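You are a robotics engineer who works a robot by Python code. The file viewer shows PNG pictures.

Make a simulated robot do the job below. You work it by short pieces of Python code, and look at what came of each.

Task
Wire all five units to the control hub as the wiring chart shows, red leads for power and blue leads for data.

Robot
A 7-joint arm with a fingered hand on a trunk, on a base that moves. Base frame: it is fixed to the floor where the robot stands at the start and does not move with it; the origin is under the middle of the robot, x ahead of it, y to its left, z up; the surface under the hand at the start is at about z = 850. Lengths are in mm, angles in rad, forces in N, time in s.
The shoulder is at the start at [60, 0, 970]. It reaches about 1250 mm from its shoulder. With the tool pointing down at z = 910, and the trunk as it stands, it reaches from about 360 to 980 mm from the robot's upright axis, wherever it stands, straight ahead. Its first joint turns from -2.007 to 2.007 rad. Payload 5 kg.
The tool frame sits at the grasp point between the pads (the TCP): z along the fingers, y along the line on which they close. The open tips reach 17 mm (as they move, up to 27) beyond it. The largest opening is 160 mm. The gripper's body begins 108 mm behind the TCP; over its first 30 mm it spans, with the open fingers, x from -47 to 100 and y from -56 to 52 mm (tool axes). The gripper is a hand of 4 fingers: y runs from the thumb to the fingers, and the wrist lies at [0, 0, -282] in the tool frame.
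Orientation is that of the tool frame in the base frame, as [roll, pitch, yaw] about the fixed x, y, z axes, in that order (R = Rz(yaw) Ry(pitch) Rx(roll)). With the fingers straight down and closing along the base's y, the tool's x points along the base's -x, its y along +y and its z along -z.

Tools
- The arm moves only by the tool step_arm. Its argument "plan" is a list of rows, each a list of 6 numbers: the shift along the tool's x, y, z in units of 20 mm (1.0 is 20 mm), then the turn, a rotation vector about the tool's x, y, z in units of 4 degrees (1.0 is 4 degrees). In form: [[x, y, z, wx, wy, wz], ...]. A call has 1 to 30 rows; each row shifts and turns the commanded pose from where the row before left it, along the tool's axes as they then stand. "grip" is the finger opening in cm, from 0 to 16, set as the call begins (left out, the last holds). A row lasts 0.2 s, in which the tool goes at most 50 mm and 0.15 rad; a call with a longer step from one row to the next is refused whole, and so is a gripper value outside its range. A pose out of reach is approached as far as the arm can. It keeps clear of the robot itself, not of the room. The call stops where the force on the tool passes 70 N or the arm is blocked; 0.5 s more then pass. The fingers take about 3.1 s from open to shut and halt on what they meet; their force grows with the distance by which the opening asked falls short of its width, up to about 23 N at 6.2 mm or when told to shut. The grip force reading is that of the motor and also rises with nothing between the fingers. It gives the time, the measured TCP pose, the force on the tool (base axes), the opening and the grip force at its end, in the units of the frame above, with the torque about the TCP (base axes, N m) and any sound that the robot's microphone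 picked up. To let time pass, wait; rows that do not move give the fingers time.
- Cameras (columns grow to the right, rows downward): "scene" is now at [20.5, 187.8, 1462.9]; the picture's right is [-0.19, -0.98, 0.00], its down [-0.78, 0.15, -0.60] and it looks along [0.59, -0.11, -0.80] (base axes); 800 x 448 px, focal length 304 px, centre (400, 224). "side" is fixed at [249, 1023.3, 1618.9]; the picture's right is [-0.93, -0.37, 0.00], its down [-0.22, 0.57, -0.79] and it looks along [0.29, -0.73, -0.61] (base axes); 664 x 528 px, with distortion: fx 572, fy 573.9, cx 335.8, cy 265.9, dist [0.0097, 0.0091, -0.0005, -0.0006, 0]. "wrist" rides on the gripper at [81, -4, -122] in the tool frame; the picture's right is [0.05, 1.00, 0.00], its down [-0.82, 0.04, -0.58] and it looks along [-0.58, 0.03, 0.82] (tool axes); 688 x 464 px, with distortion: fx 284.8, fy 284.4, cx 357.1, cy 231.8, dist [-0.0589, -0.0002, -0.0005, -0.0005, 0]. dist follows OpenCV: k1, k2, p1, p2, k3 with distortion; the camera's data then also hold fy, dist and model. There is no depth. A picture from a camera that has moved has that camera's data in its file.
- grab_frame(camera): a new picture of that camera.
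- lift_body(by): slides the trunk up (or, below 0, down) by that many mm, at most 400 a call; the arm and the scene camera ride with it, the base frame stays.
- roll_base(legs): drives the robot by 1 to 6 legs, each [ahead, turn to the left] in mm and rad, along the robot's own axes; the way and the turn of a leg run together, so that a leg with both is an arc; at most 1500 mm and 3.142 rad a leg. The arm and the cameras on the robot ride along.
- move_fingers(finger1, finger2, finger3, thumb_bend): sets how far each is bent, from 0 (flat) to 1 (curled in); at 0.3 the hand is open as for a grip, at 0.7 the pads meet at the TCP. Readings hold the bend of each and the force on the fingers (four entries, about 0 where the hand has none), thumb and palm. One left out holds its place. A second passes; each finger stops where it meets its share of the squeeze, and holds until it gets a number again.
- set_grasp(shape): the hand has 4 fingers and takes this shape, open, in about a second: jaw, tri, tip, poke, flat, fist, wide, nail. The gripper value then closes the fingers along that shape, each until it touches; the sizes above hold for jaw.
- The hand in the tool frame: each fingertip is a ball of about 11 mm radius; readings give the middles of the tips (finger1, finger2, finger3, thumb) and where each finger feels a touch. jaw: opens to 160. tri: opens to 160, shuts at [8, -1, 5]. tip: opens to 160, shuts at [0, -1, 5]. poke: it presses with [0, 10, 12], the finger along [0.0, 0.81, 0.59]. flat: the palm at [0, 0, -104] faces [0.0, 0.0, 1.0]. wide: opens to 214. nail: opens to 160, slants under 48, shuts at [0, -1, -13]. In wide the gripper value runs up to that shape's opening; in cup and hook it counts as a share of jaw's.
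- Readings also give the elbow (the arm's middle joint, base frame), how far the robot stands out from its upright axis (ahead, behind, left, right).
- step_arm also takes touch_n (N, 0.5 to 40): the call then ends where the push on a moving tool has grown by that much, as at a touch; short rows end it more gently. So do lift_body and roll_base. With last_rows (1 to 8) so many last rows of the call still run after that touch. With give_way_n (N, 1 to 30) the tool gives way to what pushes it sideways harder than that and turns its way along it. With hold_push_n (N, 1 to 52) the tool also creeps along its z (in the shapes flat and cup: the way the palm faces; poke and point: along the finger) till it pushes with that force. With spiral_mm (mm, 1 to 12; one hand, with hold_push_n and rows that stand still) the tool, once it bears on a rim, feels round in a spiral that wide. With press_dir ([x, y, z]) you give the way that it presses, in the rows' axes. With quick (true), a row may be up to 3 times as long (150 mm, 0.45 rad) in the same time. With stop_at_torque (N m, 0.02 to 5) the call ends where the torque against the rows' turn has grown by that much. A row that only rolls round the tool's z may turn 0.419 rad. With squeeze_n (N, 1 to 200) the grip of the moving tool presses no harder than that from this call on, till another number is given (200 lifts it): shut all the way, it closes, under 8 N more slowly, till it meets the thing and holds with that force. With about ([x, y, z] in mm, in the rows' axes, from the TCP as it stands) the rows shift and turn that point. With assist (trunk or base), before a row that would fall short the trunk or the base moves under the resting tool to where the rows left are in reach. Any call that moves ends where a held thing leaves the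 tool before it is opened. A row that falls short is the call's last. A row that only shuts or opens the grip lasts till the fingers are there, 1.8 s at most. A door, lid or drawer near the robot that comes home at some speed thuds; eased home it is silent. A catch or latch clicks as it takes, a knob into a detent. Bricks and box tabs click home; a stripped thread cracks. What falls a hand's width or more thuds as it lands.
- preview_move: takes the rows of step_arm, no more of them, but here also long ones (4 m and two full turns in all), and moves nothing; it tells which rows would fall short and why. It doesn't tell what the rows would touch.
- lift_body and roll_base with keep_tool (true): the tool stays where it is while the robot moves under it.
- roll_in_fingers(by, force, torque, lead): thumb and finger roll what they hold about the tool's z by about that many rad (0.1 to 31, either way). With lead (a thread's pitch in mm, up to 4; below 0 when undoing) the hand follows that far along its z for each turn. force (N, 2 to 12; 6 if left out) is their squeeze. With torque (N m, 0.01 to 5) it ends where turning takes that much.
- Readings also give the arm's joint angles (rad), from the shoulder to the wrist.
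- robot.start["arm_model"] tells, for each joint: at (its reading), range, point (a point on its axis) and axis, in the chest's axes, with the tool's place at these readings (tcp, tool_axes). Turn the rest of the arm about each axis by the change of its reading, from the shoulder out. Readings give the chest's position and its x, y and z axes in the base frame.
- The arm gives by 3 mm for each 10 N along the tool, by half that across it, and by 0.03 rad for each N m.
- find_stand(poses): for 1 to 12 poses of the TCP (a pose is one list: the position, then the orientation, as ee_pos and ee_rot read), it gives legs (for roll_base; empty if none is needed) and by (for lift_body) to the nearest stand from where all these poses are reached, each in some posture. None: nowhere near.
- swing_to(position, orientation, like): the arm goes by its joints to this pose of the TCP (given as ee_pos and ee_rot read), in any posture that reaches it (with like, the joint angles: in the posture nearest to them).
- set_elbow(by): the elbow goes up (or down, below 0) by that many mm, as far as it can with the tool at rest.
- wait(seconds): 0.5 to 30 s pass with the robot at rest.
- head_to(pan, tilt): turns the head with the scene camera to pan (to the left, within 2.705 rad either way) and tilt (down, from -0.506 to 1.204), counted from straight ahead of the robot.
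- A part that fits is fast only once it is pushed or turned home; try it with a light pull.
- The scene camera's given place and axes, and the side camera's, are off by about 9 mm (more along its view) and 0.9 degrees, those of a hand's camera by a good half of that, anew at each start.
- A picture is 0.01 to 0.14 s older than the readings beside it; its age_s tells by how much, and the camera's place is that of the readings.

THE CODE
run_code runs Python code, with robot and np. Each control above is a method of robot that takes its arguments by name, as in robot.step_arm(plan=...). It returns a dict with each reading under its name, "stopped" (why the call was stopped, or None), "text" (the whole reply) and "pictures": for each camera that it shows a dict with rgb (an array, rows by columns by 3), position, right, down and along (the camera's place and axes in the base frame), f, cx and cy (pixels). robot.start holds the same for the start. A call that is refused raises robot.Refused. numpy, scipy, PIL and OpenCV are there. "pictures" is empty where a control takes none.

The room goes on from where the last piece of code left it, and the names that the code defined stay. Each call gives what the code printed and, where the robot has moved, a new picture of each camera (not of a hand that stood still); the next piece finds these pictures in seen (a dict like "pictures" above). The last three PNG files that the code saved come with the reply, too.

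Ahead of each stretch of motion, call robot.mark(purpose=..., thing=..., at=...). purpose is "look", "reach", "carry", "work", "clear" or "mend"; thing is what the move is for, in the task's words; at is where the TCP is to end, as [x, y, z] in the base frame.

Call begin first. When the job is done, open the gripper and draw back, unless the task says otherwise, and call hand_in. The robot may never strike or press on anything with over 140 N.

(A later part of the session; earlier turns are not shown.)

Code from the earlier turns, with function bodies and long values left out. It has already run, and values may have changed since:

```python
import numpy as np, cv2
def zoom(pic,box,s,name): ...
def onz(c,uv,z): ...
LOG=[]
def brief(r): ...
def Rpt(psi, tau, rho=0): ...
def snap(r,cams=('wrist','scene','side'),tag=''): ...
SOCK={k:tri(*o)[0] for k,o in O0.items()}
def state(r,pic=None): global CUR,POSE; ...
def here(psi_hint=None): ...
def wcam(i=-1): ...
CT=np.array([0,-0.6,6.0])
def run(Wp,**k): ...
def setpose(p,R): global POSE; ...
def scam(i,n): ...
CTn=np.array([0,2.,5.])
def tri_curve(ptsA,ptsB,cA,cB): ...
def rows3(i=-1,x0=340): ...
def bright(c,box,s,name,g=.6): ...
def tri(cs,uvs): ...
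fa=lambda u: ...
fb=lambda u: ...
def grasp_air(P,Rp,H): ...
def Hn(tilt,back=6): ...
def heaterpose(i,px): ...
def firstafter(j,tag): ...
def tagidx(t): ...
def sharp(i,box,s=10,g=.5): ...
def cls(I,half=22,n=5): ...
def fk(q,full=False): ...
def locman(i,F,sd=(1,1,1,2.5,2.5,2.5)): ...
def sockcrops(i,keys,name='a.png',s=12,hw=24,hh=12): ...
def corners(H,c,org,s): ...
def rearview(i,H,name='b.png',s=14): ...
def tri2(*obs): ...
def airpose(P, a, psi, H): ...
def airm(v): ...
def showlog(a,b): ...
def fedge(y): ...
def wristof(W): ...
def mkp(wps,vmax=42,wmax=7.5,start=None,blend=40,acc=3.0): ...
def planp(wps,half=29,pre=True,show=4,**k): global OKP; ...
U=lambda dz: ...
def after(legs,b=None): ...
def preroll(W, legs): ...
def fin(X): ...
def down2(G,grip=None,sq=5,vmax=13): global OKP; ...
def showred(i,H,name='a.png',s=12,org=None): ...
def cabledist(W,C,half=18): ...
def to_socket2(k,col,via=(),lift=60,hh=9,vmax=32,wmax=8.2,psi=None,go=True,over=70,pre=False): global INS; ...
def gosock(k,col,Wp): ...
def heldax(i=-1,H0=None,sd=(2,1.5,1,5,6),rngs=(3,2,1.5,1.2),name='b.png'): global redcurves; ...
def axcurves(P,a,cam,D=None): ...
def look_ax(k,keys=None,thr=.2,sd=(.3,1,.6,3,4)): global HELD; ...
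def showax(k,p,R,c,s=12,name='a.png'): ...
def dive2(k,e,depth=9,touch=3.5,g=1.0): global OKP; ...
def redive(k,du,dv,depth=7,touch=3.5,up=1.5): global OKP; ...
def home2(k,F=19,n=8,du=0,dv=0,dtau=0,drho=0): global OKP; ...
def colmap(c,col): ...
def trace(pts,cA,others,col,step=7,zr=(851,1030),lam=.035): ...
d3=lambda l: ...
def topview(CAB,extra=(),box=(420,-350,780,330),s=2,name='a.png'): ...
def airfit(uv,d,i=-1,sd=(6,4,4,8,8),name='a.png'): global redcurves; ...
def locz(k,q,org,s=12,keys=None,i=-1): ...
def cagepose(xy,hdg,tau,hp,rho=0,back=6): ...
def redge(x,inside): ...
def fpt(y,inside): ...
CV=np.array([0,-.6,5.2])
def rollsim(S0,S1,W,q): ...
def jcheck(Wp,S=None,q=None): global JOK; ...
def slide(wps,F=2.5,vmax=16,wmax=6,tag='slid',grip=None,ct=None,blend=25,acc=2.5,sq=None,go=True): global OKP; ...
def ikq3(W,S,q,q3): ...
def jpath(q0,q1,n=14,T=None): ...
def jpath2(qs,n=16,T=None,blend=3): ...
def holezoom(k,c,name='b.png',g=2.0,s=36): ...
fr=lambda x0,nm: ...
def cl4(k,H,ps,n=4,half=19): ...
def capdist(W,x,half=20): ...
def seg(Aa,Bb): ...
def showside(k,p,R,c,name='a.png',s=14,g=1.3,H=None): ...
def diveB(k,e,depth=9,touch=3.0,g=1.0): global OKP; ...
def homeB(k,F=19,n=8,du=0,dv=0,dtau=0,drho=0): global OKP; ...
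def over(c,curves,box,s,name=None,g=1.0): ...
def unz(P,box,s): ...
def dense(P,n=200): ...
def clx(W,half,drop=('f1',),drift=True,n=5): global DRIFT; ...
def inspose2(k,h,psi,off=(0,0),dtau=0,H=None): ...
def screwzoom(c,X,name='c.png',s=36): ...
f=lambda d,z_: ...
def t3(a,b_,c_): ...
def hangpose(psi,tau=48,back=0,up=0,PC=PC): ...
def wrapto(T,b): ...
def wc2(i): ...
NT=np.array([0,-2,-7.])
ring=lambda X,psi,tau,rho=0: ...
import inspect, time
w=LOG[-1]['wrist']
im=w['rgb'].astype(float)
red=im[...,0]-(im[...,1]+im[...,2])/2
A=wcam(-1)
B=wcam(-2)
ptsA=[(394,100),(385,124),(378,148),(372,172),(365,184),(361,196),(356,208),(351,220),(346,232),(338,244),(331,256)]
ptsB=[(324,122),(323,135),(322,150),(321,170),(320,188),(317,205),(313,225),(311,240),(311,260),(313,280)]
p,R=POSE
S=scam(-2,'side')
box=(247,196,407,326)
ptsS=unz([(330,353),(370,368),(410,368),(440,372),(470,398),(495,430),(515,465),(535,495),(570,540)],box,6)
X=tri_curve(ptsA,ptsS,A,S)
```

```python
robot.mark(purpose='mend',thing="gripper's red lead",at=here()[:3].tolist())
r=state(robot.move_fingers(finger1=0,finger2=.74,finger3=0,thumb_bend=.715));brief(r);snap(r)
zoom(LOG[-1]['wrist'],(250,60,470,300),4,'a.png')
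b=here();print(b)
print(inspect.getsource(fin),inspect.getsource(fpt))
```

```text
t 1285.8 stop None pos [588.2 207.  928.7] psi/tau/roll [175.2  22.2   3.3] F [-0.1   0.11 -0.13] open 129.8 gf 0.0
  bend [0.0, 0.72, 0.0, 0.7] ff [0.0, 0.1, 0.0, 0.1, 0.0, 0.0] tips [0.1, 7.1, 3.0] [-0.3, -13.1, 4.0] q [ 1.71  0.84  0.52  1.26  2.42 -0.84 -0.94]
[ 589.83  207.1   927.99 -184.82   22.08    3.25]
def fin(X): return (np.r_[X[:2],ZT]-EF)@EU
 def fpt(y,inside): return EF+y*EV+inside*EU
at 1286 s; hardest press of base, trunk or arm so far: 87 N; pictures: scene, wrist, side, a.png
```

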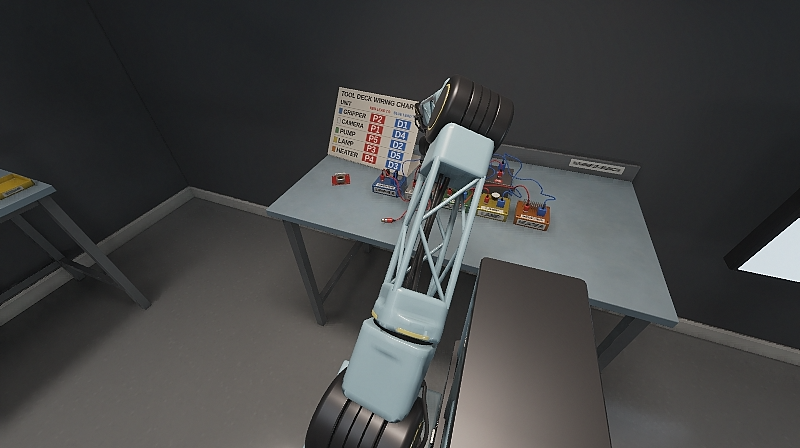

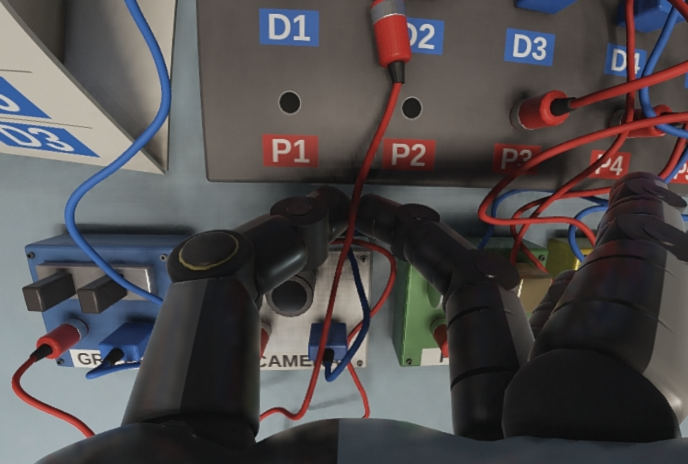

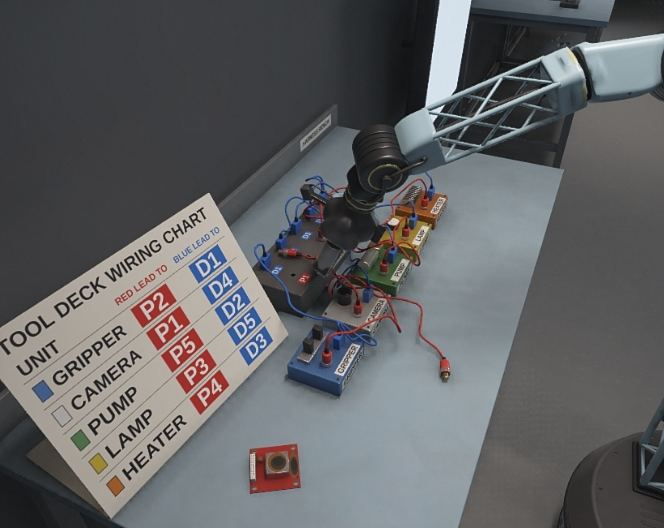

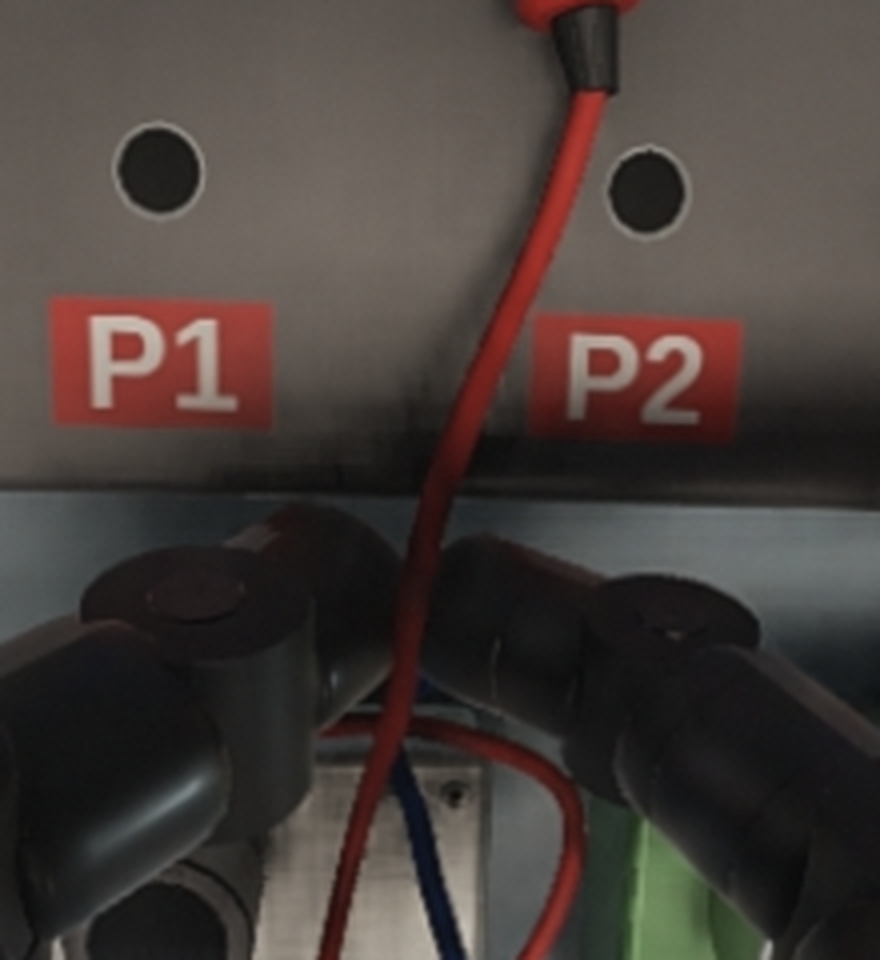

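```python
b=here()
W1=ring((592,210,1010),175,22,3);W2=ring((570,225,1110),170,22,3)
Wp=planp([W1,W2],half=10,vmax=20,wmax=4,blend=30);jcheck(Wp)
robot.mark(purpose='mend',thing="gripper's red lead",at=W2[:3].tolist())
r=run(Wp,touch_n=2)
zoom(LOG[-1]['side'],(240,130,480,400),4,'a.png')
```

```text
clear: hub/nail 2.2@0, hub/thumb 5.2@0, hub/f2 6.0@0, feat p/f3 11.4@0
12 rows; every row is in reach
q1 1.68..1.71 q2 0.72..0.85 q3 0.52..0.57 q4max 1.26 q5 2.42..2.51 |q6|min 0.84 q7 -1.00..-0.94 err 0.000 chest 0.10 end [ 1.68  0.72  0.57  1.09  2.51 -1.13 -0.95] 
t 1293.6 stop None pos [ 571.6  222.9 1105.1] psi/tau/roll [170.1  21.9   2.7] F [ 0.  -1.4 -0.6] open 129.8 gf 0.0
  bend [0.0, 0.72, 0.0, 0.7] ff [0.0, 0.0, 0.1, 0.0, 0.0, 0.0] tips [0.1, 7.1, 3.0] [-0.3, -13.1, 4.0] q [ 1.68  0.72  0.57  1.09  2.52 -1.13 -0.96]
  miss [ 0.18  0.39  1.18  0.08 -0.15 -0.25] []
at 1294 s; hardest press of base, trunk or arm so far: 87 N; pictures: scene, wrist, side, a.png
```

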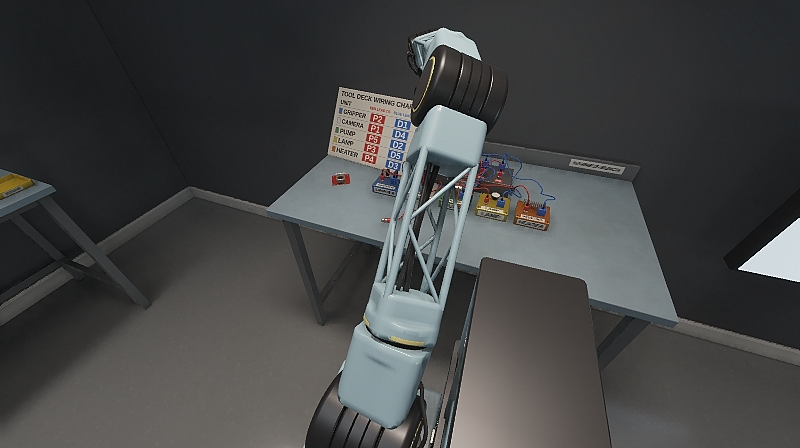

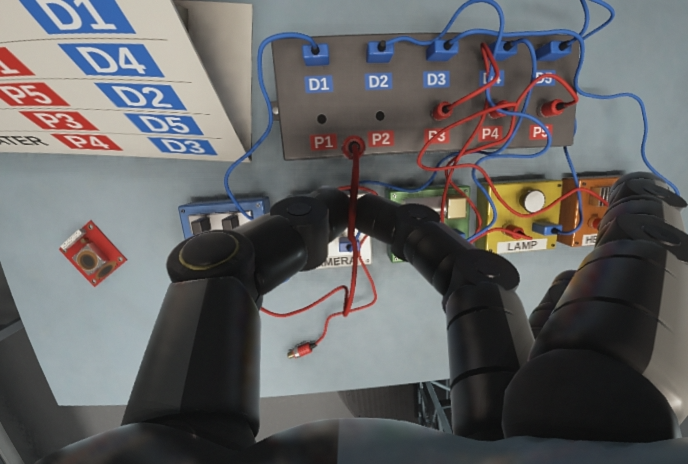

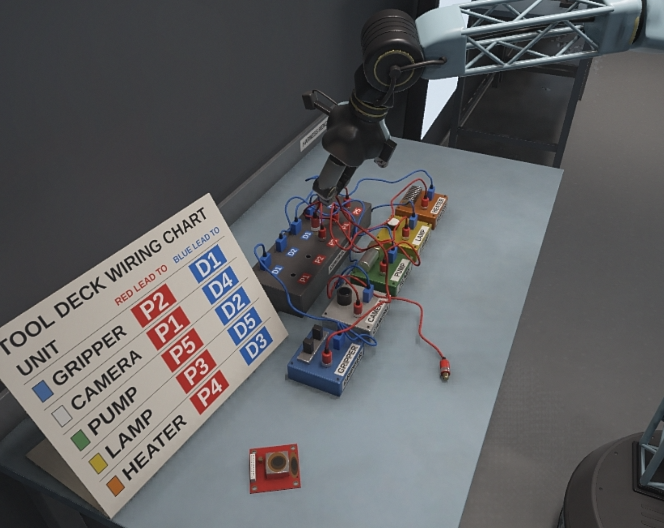

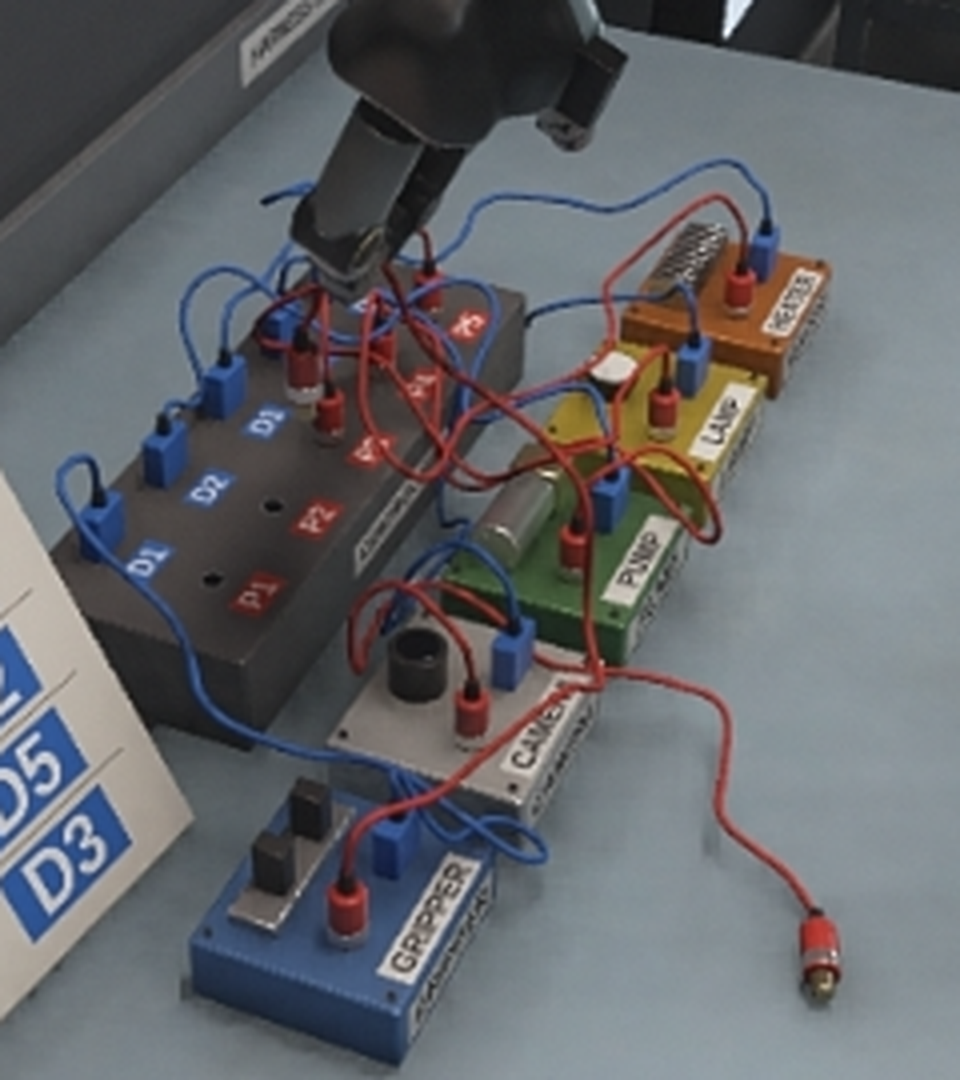

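```python
A=wcam(-1);S=scam(-1,'side')
box=(240,130,480,400)
print('boot',tri2((A,(354,146)),(S,unz((303,340),box,4))))
print('ring',here()[:3]+Rpt(*here()[3:])@NT)
b=here()
E=fpt(395,-42);print(E)
W1=ring((400,315,1105),145,18,2);W2=ring((E[0]-8,E[1],1040),115,12,0);W3=ring((E[0],E[1],835),110,10,0)
Wp=planp([W1,W2,W3],half=10,vmax=28,wmax=4,blend=70);jcheck(Wp)
print(clx(Wp[-1],10,drop=()))
print(np.round(Wp[::3],0))
```

```text
boot (array([ 607.89,  215.22, 1047.76]), [1.8, 1.8])
ring [ 570.19  225.36 1111.2 ]
[186.85 396.77 850.3 ]
clear: table/thumb 1.9@26, table/nail 29.6@25, table/f2 43.4@26, table/body 80.1@26
26 rows; every row is in reach
q1 1.61..1.79 q2 0.42..0.72 q3 0.55..1.04 q4max 2.01 q5 2.28..2.52 |q6|min 0.91 q7 -0.96..0.94 err 0.000 chest 0.09 end [ 1.61  0.67  0.82  2.01  2.28 -0.91  0.94] 
[(1.9, 'table', 'thumb')]
[[ 572.  223. 1105. -190.   22.    3.]
 [ 530.  245. 1103. -196.   21.    2.]
 [ 458.  282. 1101. -207.   19.    2.]
 [ 386.  317. 1093. -217.   18.    2.]
 [ 313.  344. 1073. -227.   16.    1.]
 [ 241.  371. 1052. -237.   14.    0.]
 [ 181.  394. 1010. -245.   12.   -0.]
 [ 182.  395.  930. -248.   11.   -0.]
 [ 185.  395.  851. -249.   10.   -0.]]
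at 1296 s; hardest press of base, trunk or arm so far: 87 N; pictures: scene, wrist, side
```

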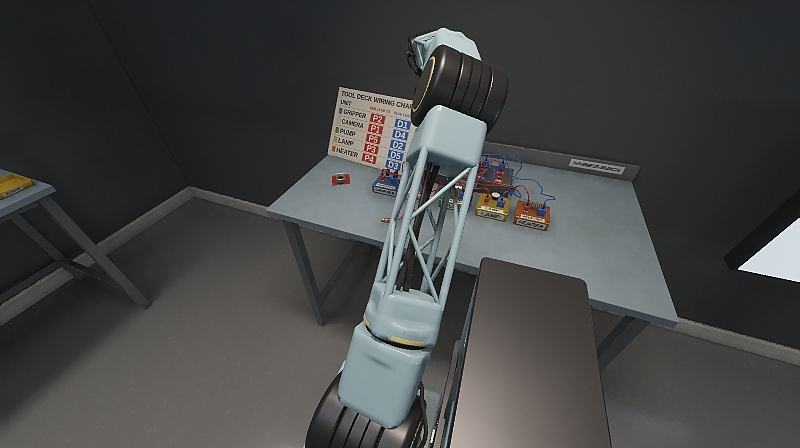

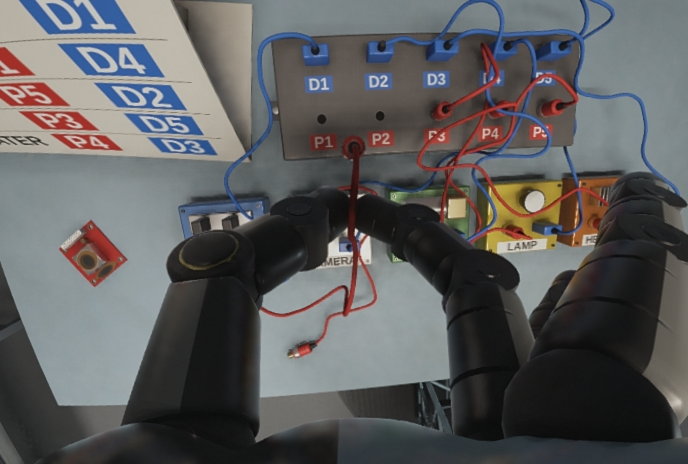

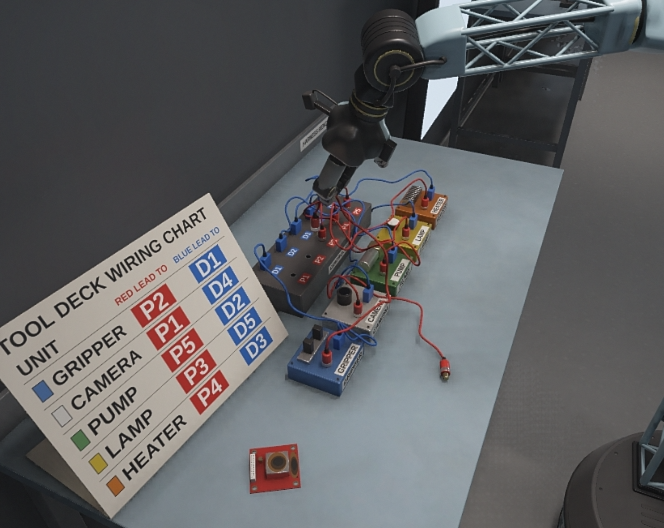

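```python
E=fpt(395,-48)
W1=ring((400,315,1105),145,18,2);W2=ring((E[0]-8,E[1],1040),115,12,0);W3=ring((E[0],E[1],850),112,10,0)
Wp=planp([W1,W2,W3],half=10,vmax=26,wmax=4,blend=70);jcheck(Wp)
print(clx(Wp[-1],10,drop=()),clx(Wp[-1],22,drop=()))
robot.mark(purpose='mend',thing="gripper's red lead",at=W3[:3].tolist())
r=run(Wp[:20])
zoom(LOG[-1]['side'],(300,200,620,480),3,'a.png')
```

```text
clear: table/thumb 16.4@27, table/nail 35.1@27, table/f2 49.2@27, table/body 97.1@27
27 rows; every row is in reach
q1 1.61..1.80 q2 0.42..0.72 q3 0.55..1.06 q4max 2.02 q5 2.29..2.52 |q6|min 0.92 q7 -0.96..0.91 err 0.000 chest 0.09 end [ 1.64  0.65  0.85  2.02  2.29 -0.92  0.91] 
[(16.4, 'table', 'thumb')] [(8.4, 'table', 'thumb'), (24.3, 'table', 'nail')]
t 1299.8 stop None pos [ 177.1  390.6 1016.5] psi/tau/roll [115.1  12.2  -0.1] F [-0.1 -0.4  0.1] open 129.9 gf 0.1
  bend [0.0, 0.72, 0.0, 0.7] ff [0.0, 0.0, 0.1, 0.1, 0.0, 0.1] tips [0.1, 7.1, 3.0] [-0.3, -13.1, 4.0] q [ 1.36  0.28  0.48  1.91  2.75 -1.06  0.42]
  miss [ 1.81 -2.24  0.44 -0.04  0.31 -0.18] []
at 1300 s; hardest press of base, trunk or arm so far: 87 N; pictures: scene, wrist, side, a.png
```

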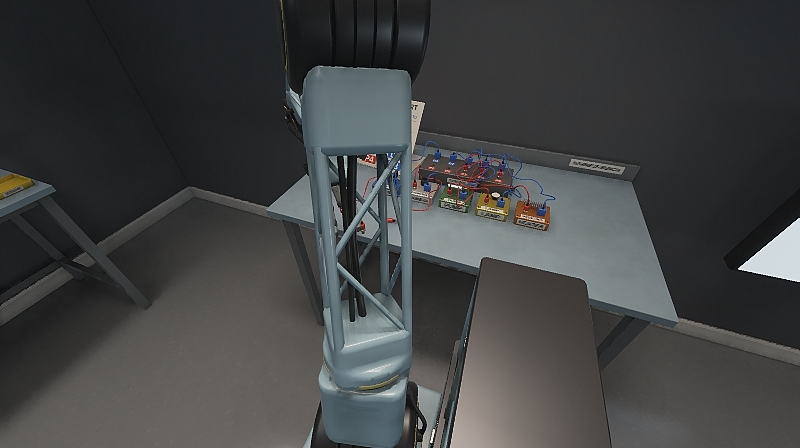

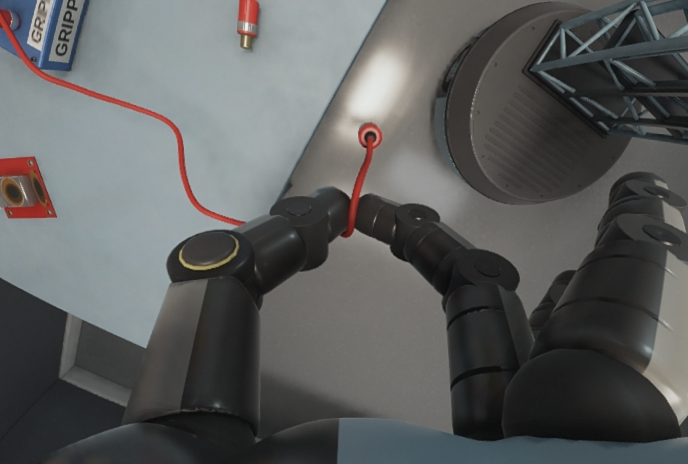

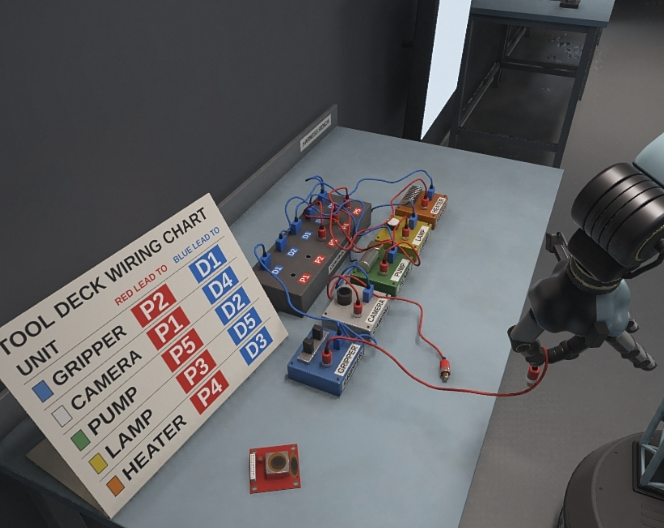

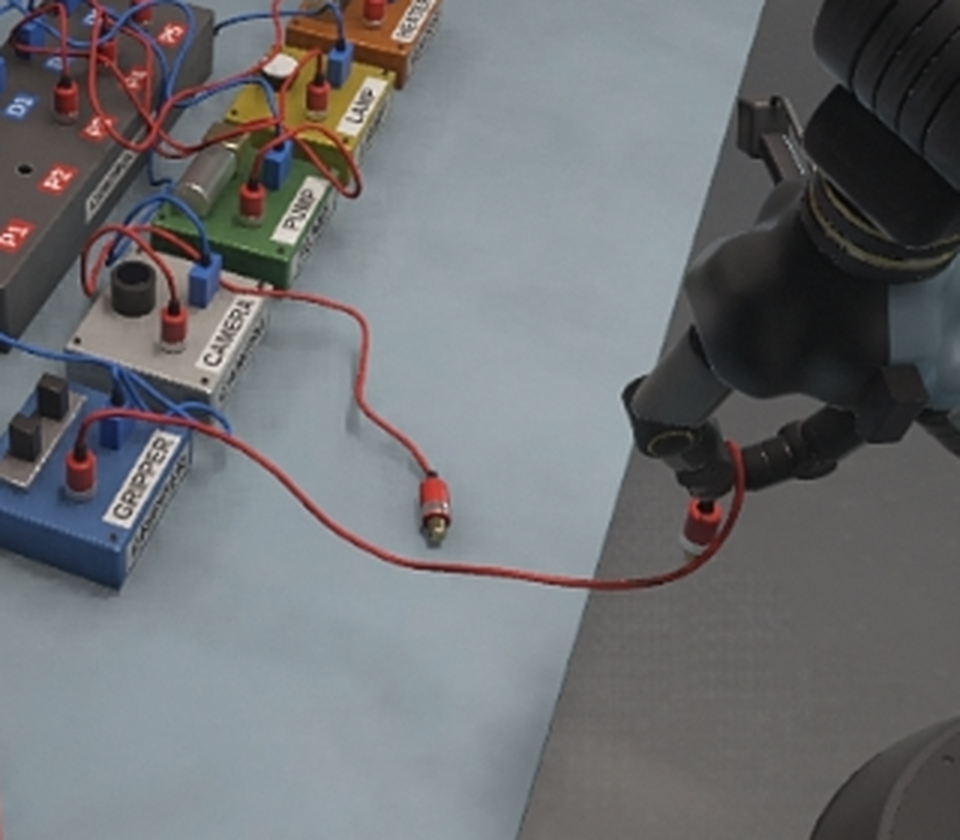

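```python
b=here()
W3=ring((E[0],E[1],848),112,10,0)
Wp=planp([W3],half=10,vmax=28,wmax=4);jcheck(Wp)
r=run(Wp)
zoom(LOG[-1]['side'],(300,230,620,510),3,'a.png')
```

```text
clear: table/thumb 15.4@9, table/nail 35.1@9, table/f2 49.2@9, table/body 95.2@9
9 rows; every row is in reach
q1 1.65..1.80 q2 0.44..0.66 q3 0.87..1.06 q4max 2.02 q5 2.28..2.50 |q6|min 0.93 q7 0.65..0.92 err 0.000 chest 0.10 end [ 1.65  0.66  0.87  2.02  2.28 -0.93  0.92] 
t 1305.3 stop None pos [176.5 395.2 839. ] psi/tau/roll [112.3   9.7   0.5] F [ 0.  -0.1 -0.2] open 129.9 gf 0.1
  bend [0.0, 0.72, 0.0, 0.7] ff [0.0, 0.0, 0.1, 0.1, 0.1, 0.0] tips [0.1, 7.1, 3.0] [0.1, -14.5, 3.8] q [ 1.28  0.52  0.38  2.02  2.62 -0.76  0.63]
  miss [-0.6   1.23 -2.18  0.29 -0.19  0.4 ] []
at 1306 s; hardest press of base, trunk or arm so far: 87 N; pictures: scene, wrist, side, a.png
```

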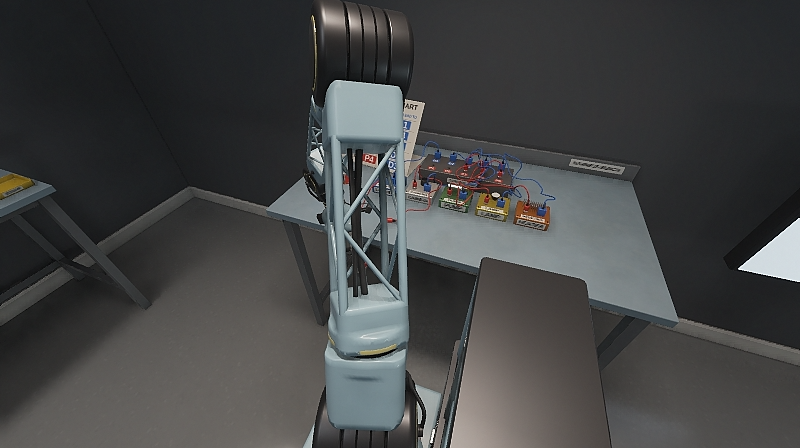

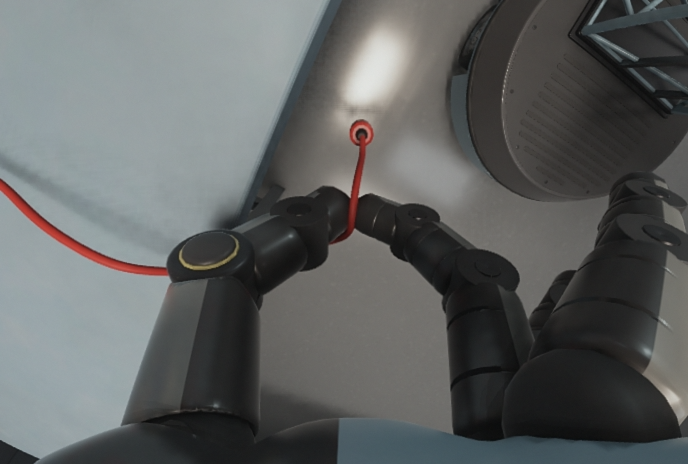

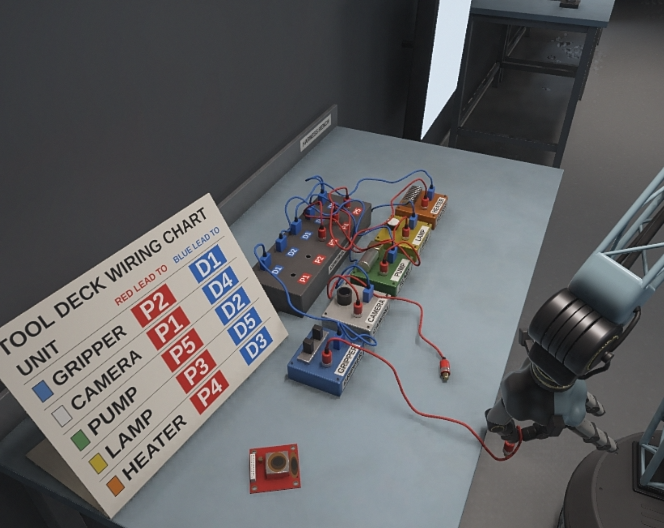

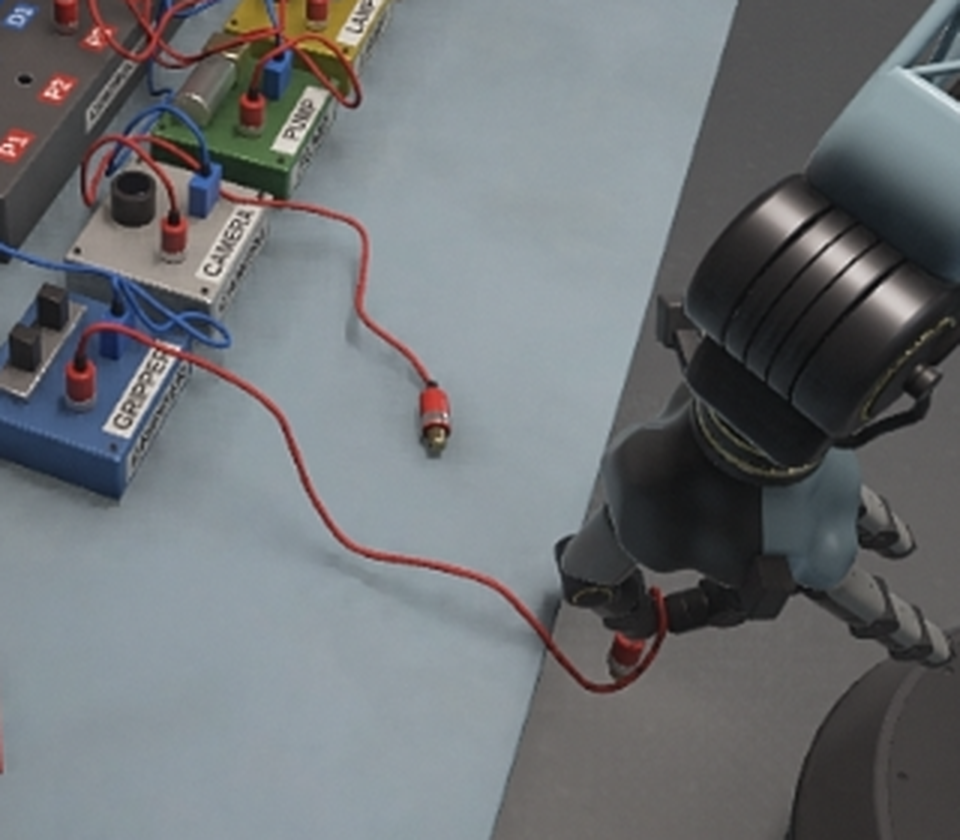

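```python
print(CT,CTn,CV)
print(CUR['text'])
S=scam(-1,'side');box=(300,230,620,510)
print(onz(S,unz((548,642),box,3),853))
b=here()
for PCt in [(222,460,640),(222,460,690)]:
    H=wrapto(hangpose(160,back=25,PC=np.array(PCt,float)),b);print(np.round(H))
    Wp=planp([H+np.array([-60,0,80,0,0,0]),H],half=20);jcheck(Wp)
```

```text
[ 0.  -0.6  6. ] [0. 2. 5.] [ 0.  -0.6  5.2]
time_s: 1305.3
ee_pos: [176.5, 395.2, 839.0]
ee_rot: [3.133, -0.17, -1.181]
force: [0.0, -0.1, -0.2]
ft_torque: [-0.03, 0.0, 0.01]
opening: 129.9
grasp_force: 0.1
shape: fingers
bend: [0.0, 0.72, 0.0, 0.7]
finger forces: [0.0, 0.0, 0.1, 0.1, 0.1, 0.0]
fingertips: [[30.9, 126.0, -17.1], [0.1, 7.1, 3.0], [-29.9, 126.2, -15.4], [0.1, -14.5, 3.8]]
joint angles: [1.281, 0.517, 0.382, 2.021, 2.618, -0.756, 0.63]
elbow: [-57.0, 212.9, 1457.9]
joints allow a turn about the tool's z of: [1.047, -4.014]
trunk travel left (down, up): [-396.0, 594.0]
robot x, y, heading: [-327.2, 61.0, 1.552]
stands out: [457.0, 310.0, 350.0, 563.0]
chest position: [-322.8, 60.9, 1041.1]
chest axes: [[0.0171, 0.9999, -0.0001], [-0.9999, 0.0171, 0.0003], [0.0003, 0.0001, 1.0]]
head pan, tilt: [-1.248, 0.723]
hardest press of base, trunk or arm so far: 87 N
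stops so far: 1
[232.79 444.04 853.  ]
[ 194.  470.  650. -200.   48.    2.]
clear: table/thumb 9.2@0, table/nail 26.9@0, table/cam 55.3@13, table/f2 58.9@0
13 rows; every row is in reach
q1 1.09..1.40 q2 0.55..1.08 q3 0.40..0.62 q4max 2.19 q5 1.24..2.52 |q6|min 0.77 q7 0.72..1.24 err 0.000 chest -0.10 end [ 1.1   1.08  0.54  2.05  1.24 -1.25  1.24] 
[ 194.  470.  700. -200.   48.    2.]
clear: table/thumb 9.2@0, table/nail 26.9@0, table/cam 49.8@13, table/f2 58.9@0
13 rows; every row is in reach
q1 1.09..1.40 q2 0.55..0.97 q3 0.40..0.63 q4max 2.21 q5 1.31..2.52 |q6|min 0.78 q7 0.72..1.19 err 0.000 chest -0.10 end [ 1.1   0.97  0.55  2.09  1.31 -1.21  1.19]
at 1309 s; hardest press of base, trunk or arm so far: 87 N; pictures: scene, wrist, side
```

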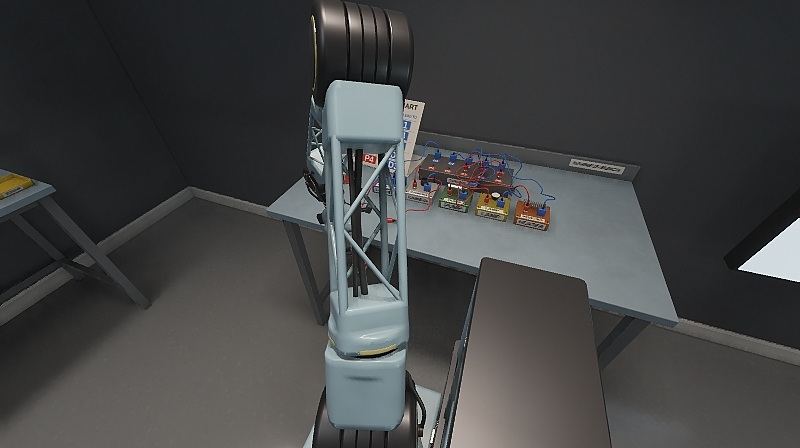

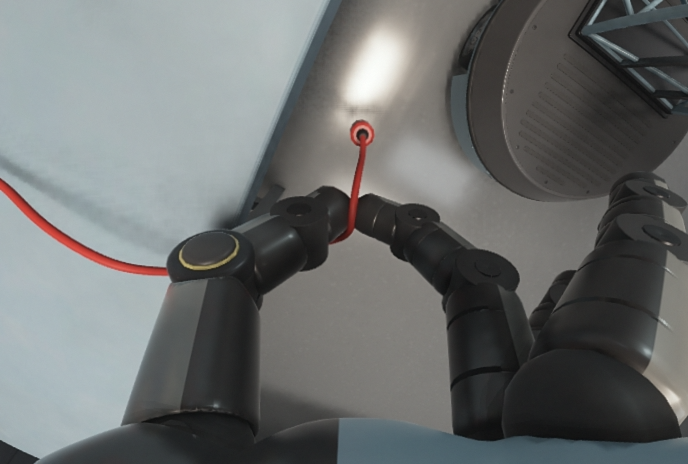

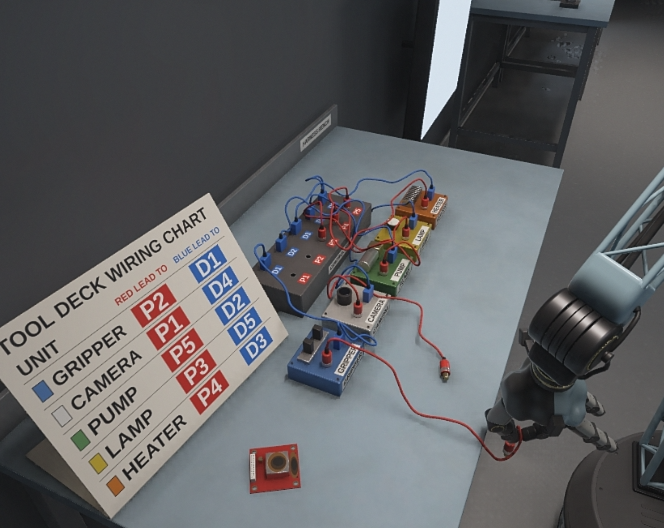

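```python
b=here()
E2=fpt(415,-80)
W4=ring((E2[0],E2[1],795),122,14,0)
Wp=planp([ring((E2[0]+6,E2[1]-4,835),117,12,0),W4],half=10,vmax=20,wmax=4,blend=20);jcheck(Wp)
print(clx(Wp[-1],30,drop=()))
robot.mark(purpose='mend',thing="gripper's red lead",at=W4[:3].tolist())
r=run(Wp)
zoom(LOG[-1]['side'],(380,300,620,528),4,'a.png')
```

```text
clear: table/thumb 14.5@0, table/nail 35.9@0, table/f2 49.9@0, table/body 63.2@6
6 rows; every row is in reach
q1 1.25..1.40 q2 0.55..0.60 q3 0.47..0.53 q4max 2.08 q5 2.33..2.52 |q6|min 0.72 q7 0.72..0.82 err 0.000 chest -0.10 end [ 1.25  0.6   0.47  2.08  2.33 -0.72  0.82] 
[(22.6, 'table', 'thumb')]
t 1313.0 stop None pos [146.3 415.6 790.5] psi/tau/roll [121.4  14.1  -0.2] F [0.5 0.4 0. ] open 129.9 gf 0.0
  bend [0.0, 0.72, 0.0, 0.7] ff [0.0, 0.0, 0.0, 0.0, 0.1, 0.0] tips [0.1, 7.1, 3.0] [0.1, -14.5, 3.8] q [ 1.13  0.57  0.32  2.09  2.43 -0.67  0.74]
  miss [-1.45  0.27  2.04 -0.57  0.09 -0.37] []
at 1314 s; hardest press of base, trunk or arm so far: 87 N; pictures: scene, wrist, side, a.png
```

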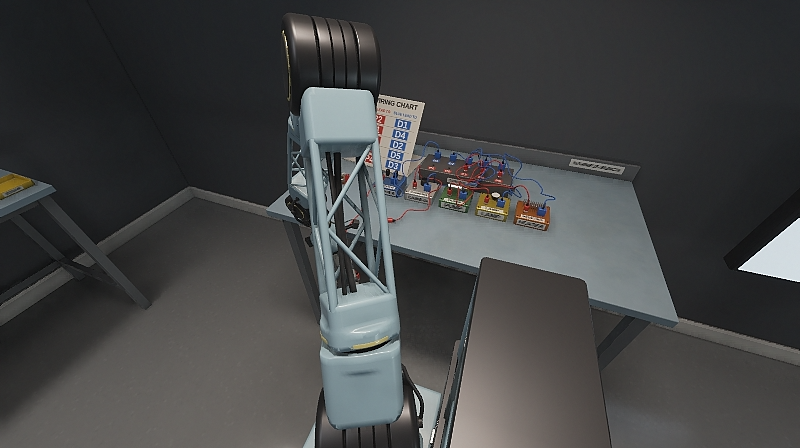

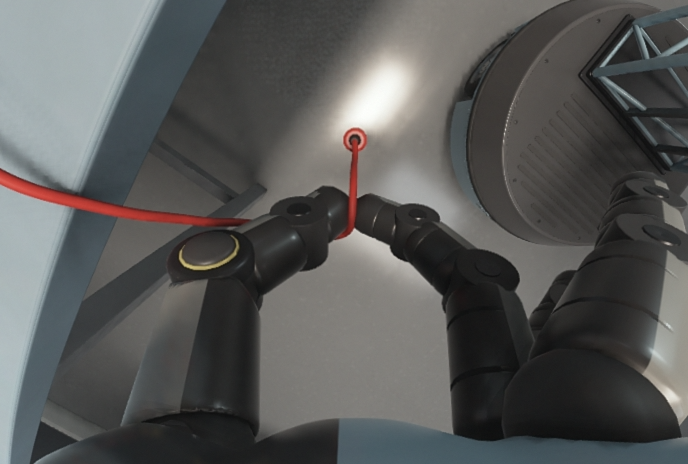

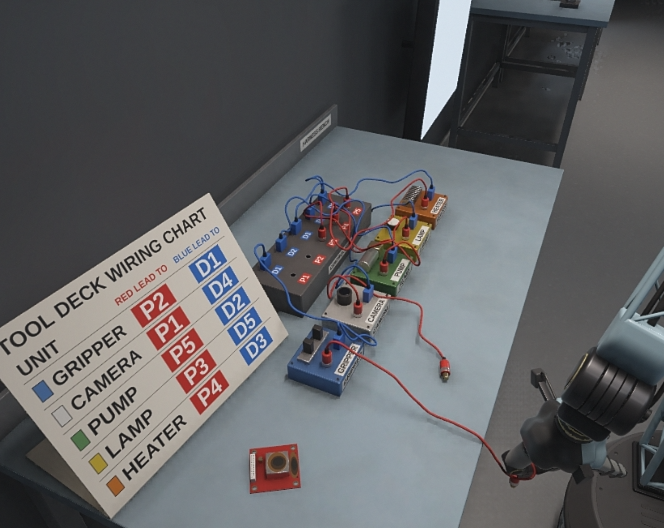

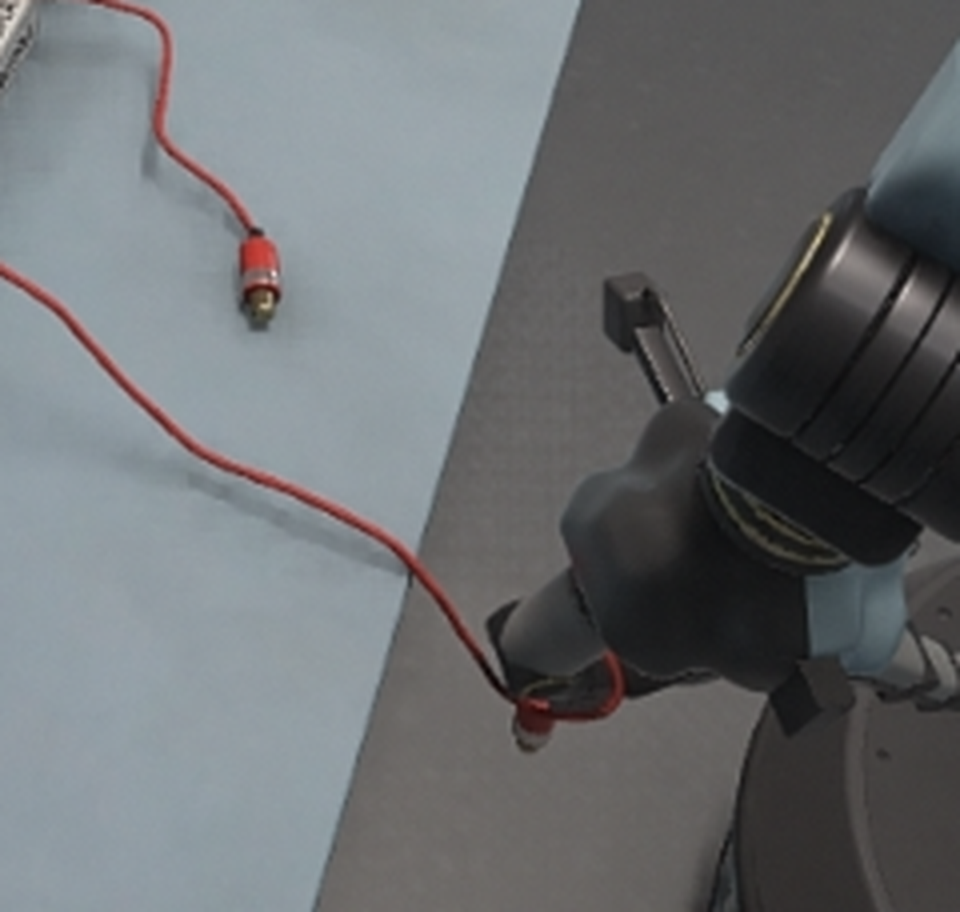

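```python
robot.mark(purpose='mend',thing="gripper's red lead",at=here()[:3].tolist())
r=state(robot.step_arm(plan=[[0,0,0,0,0,0]]*5,grip=4.6));brief(r);snap(r)
zoom(LOG[-1]['side'],(380,300,620,528),4,'a.png')
```

```text
t 1315.6 stop None pos [146.3 416.1 790.9] psi/tau/roll [121.5  14.1  -0.3] F [ 0.09 -0.03  0.13] open 45.3 gf 0.0
  bend [0.02, 0.59, 0.0, 0.59] ff [0.1, 0.0, 0.0, 0.1, 0.0, 0.0] tips [0.1, 33.0, 6.4] [-0.4, -35.4, 3.7] q [ 1.13  0.57  0.32  2.09  2.43 -0.67  0.74]
at 1316 s; hardest press of base, trunk or arm so far: 87 N; pictures: scene, wrist, side, a.png
```

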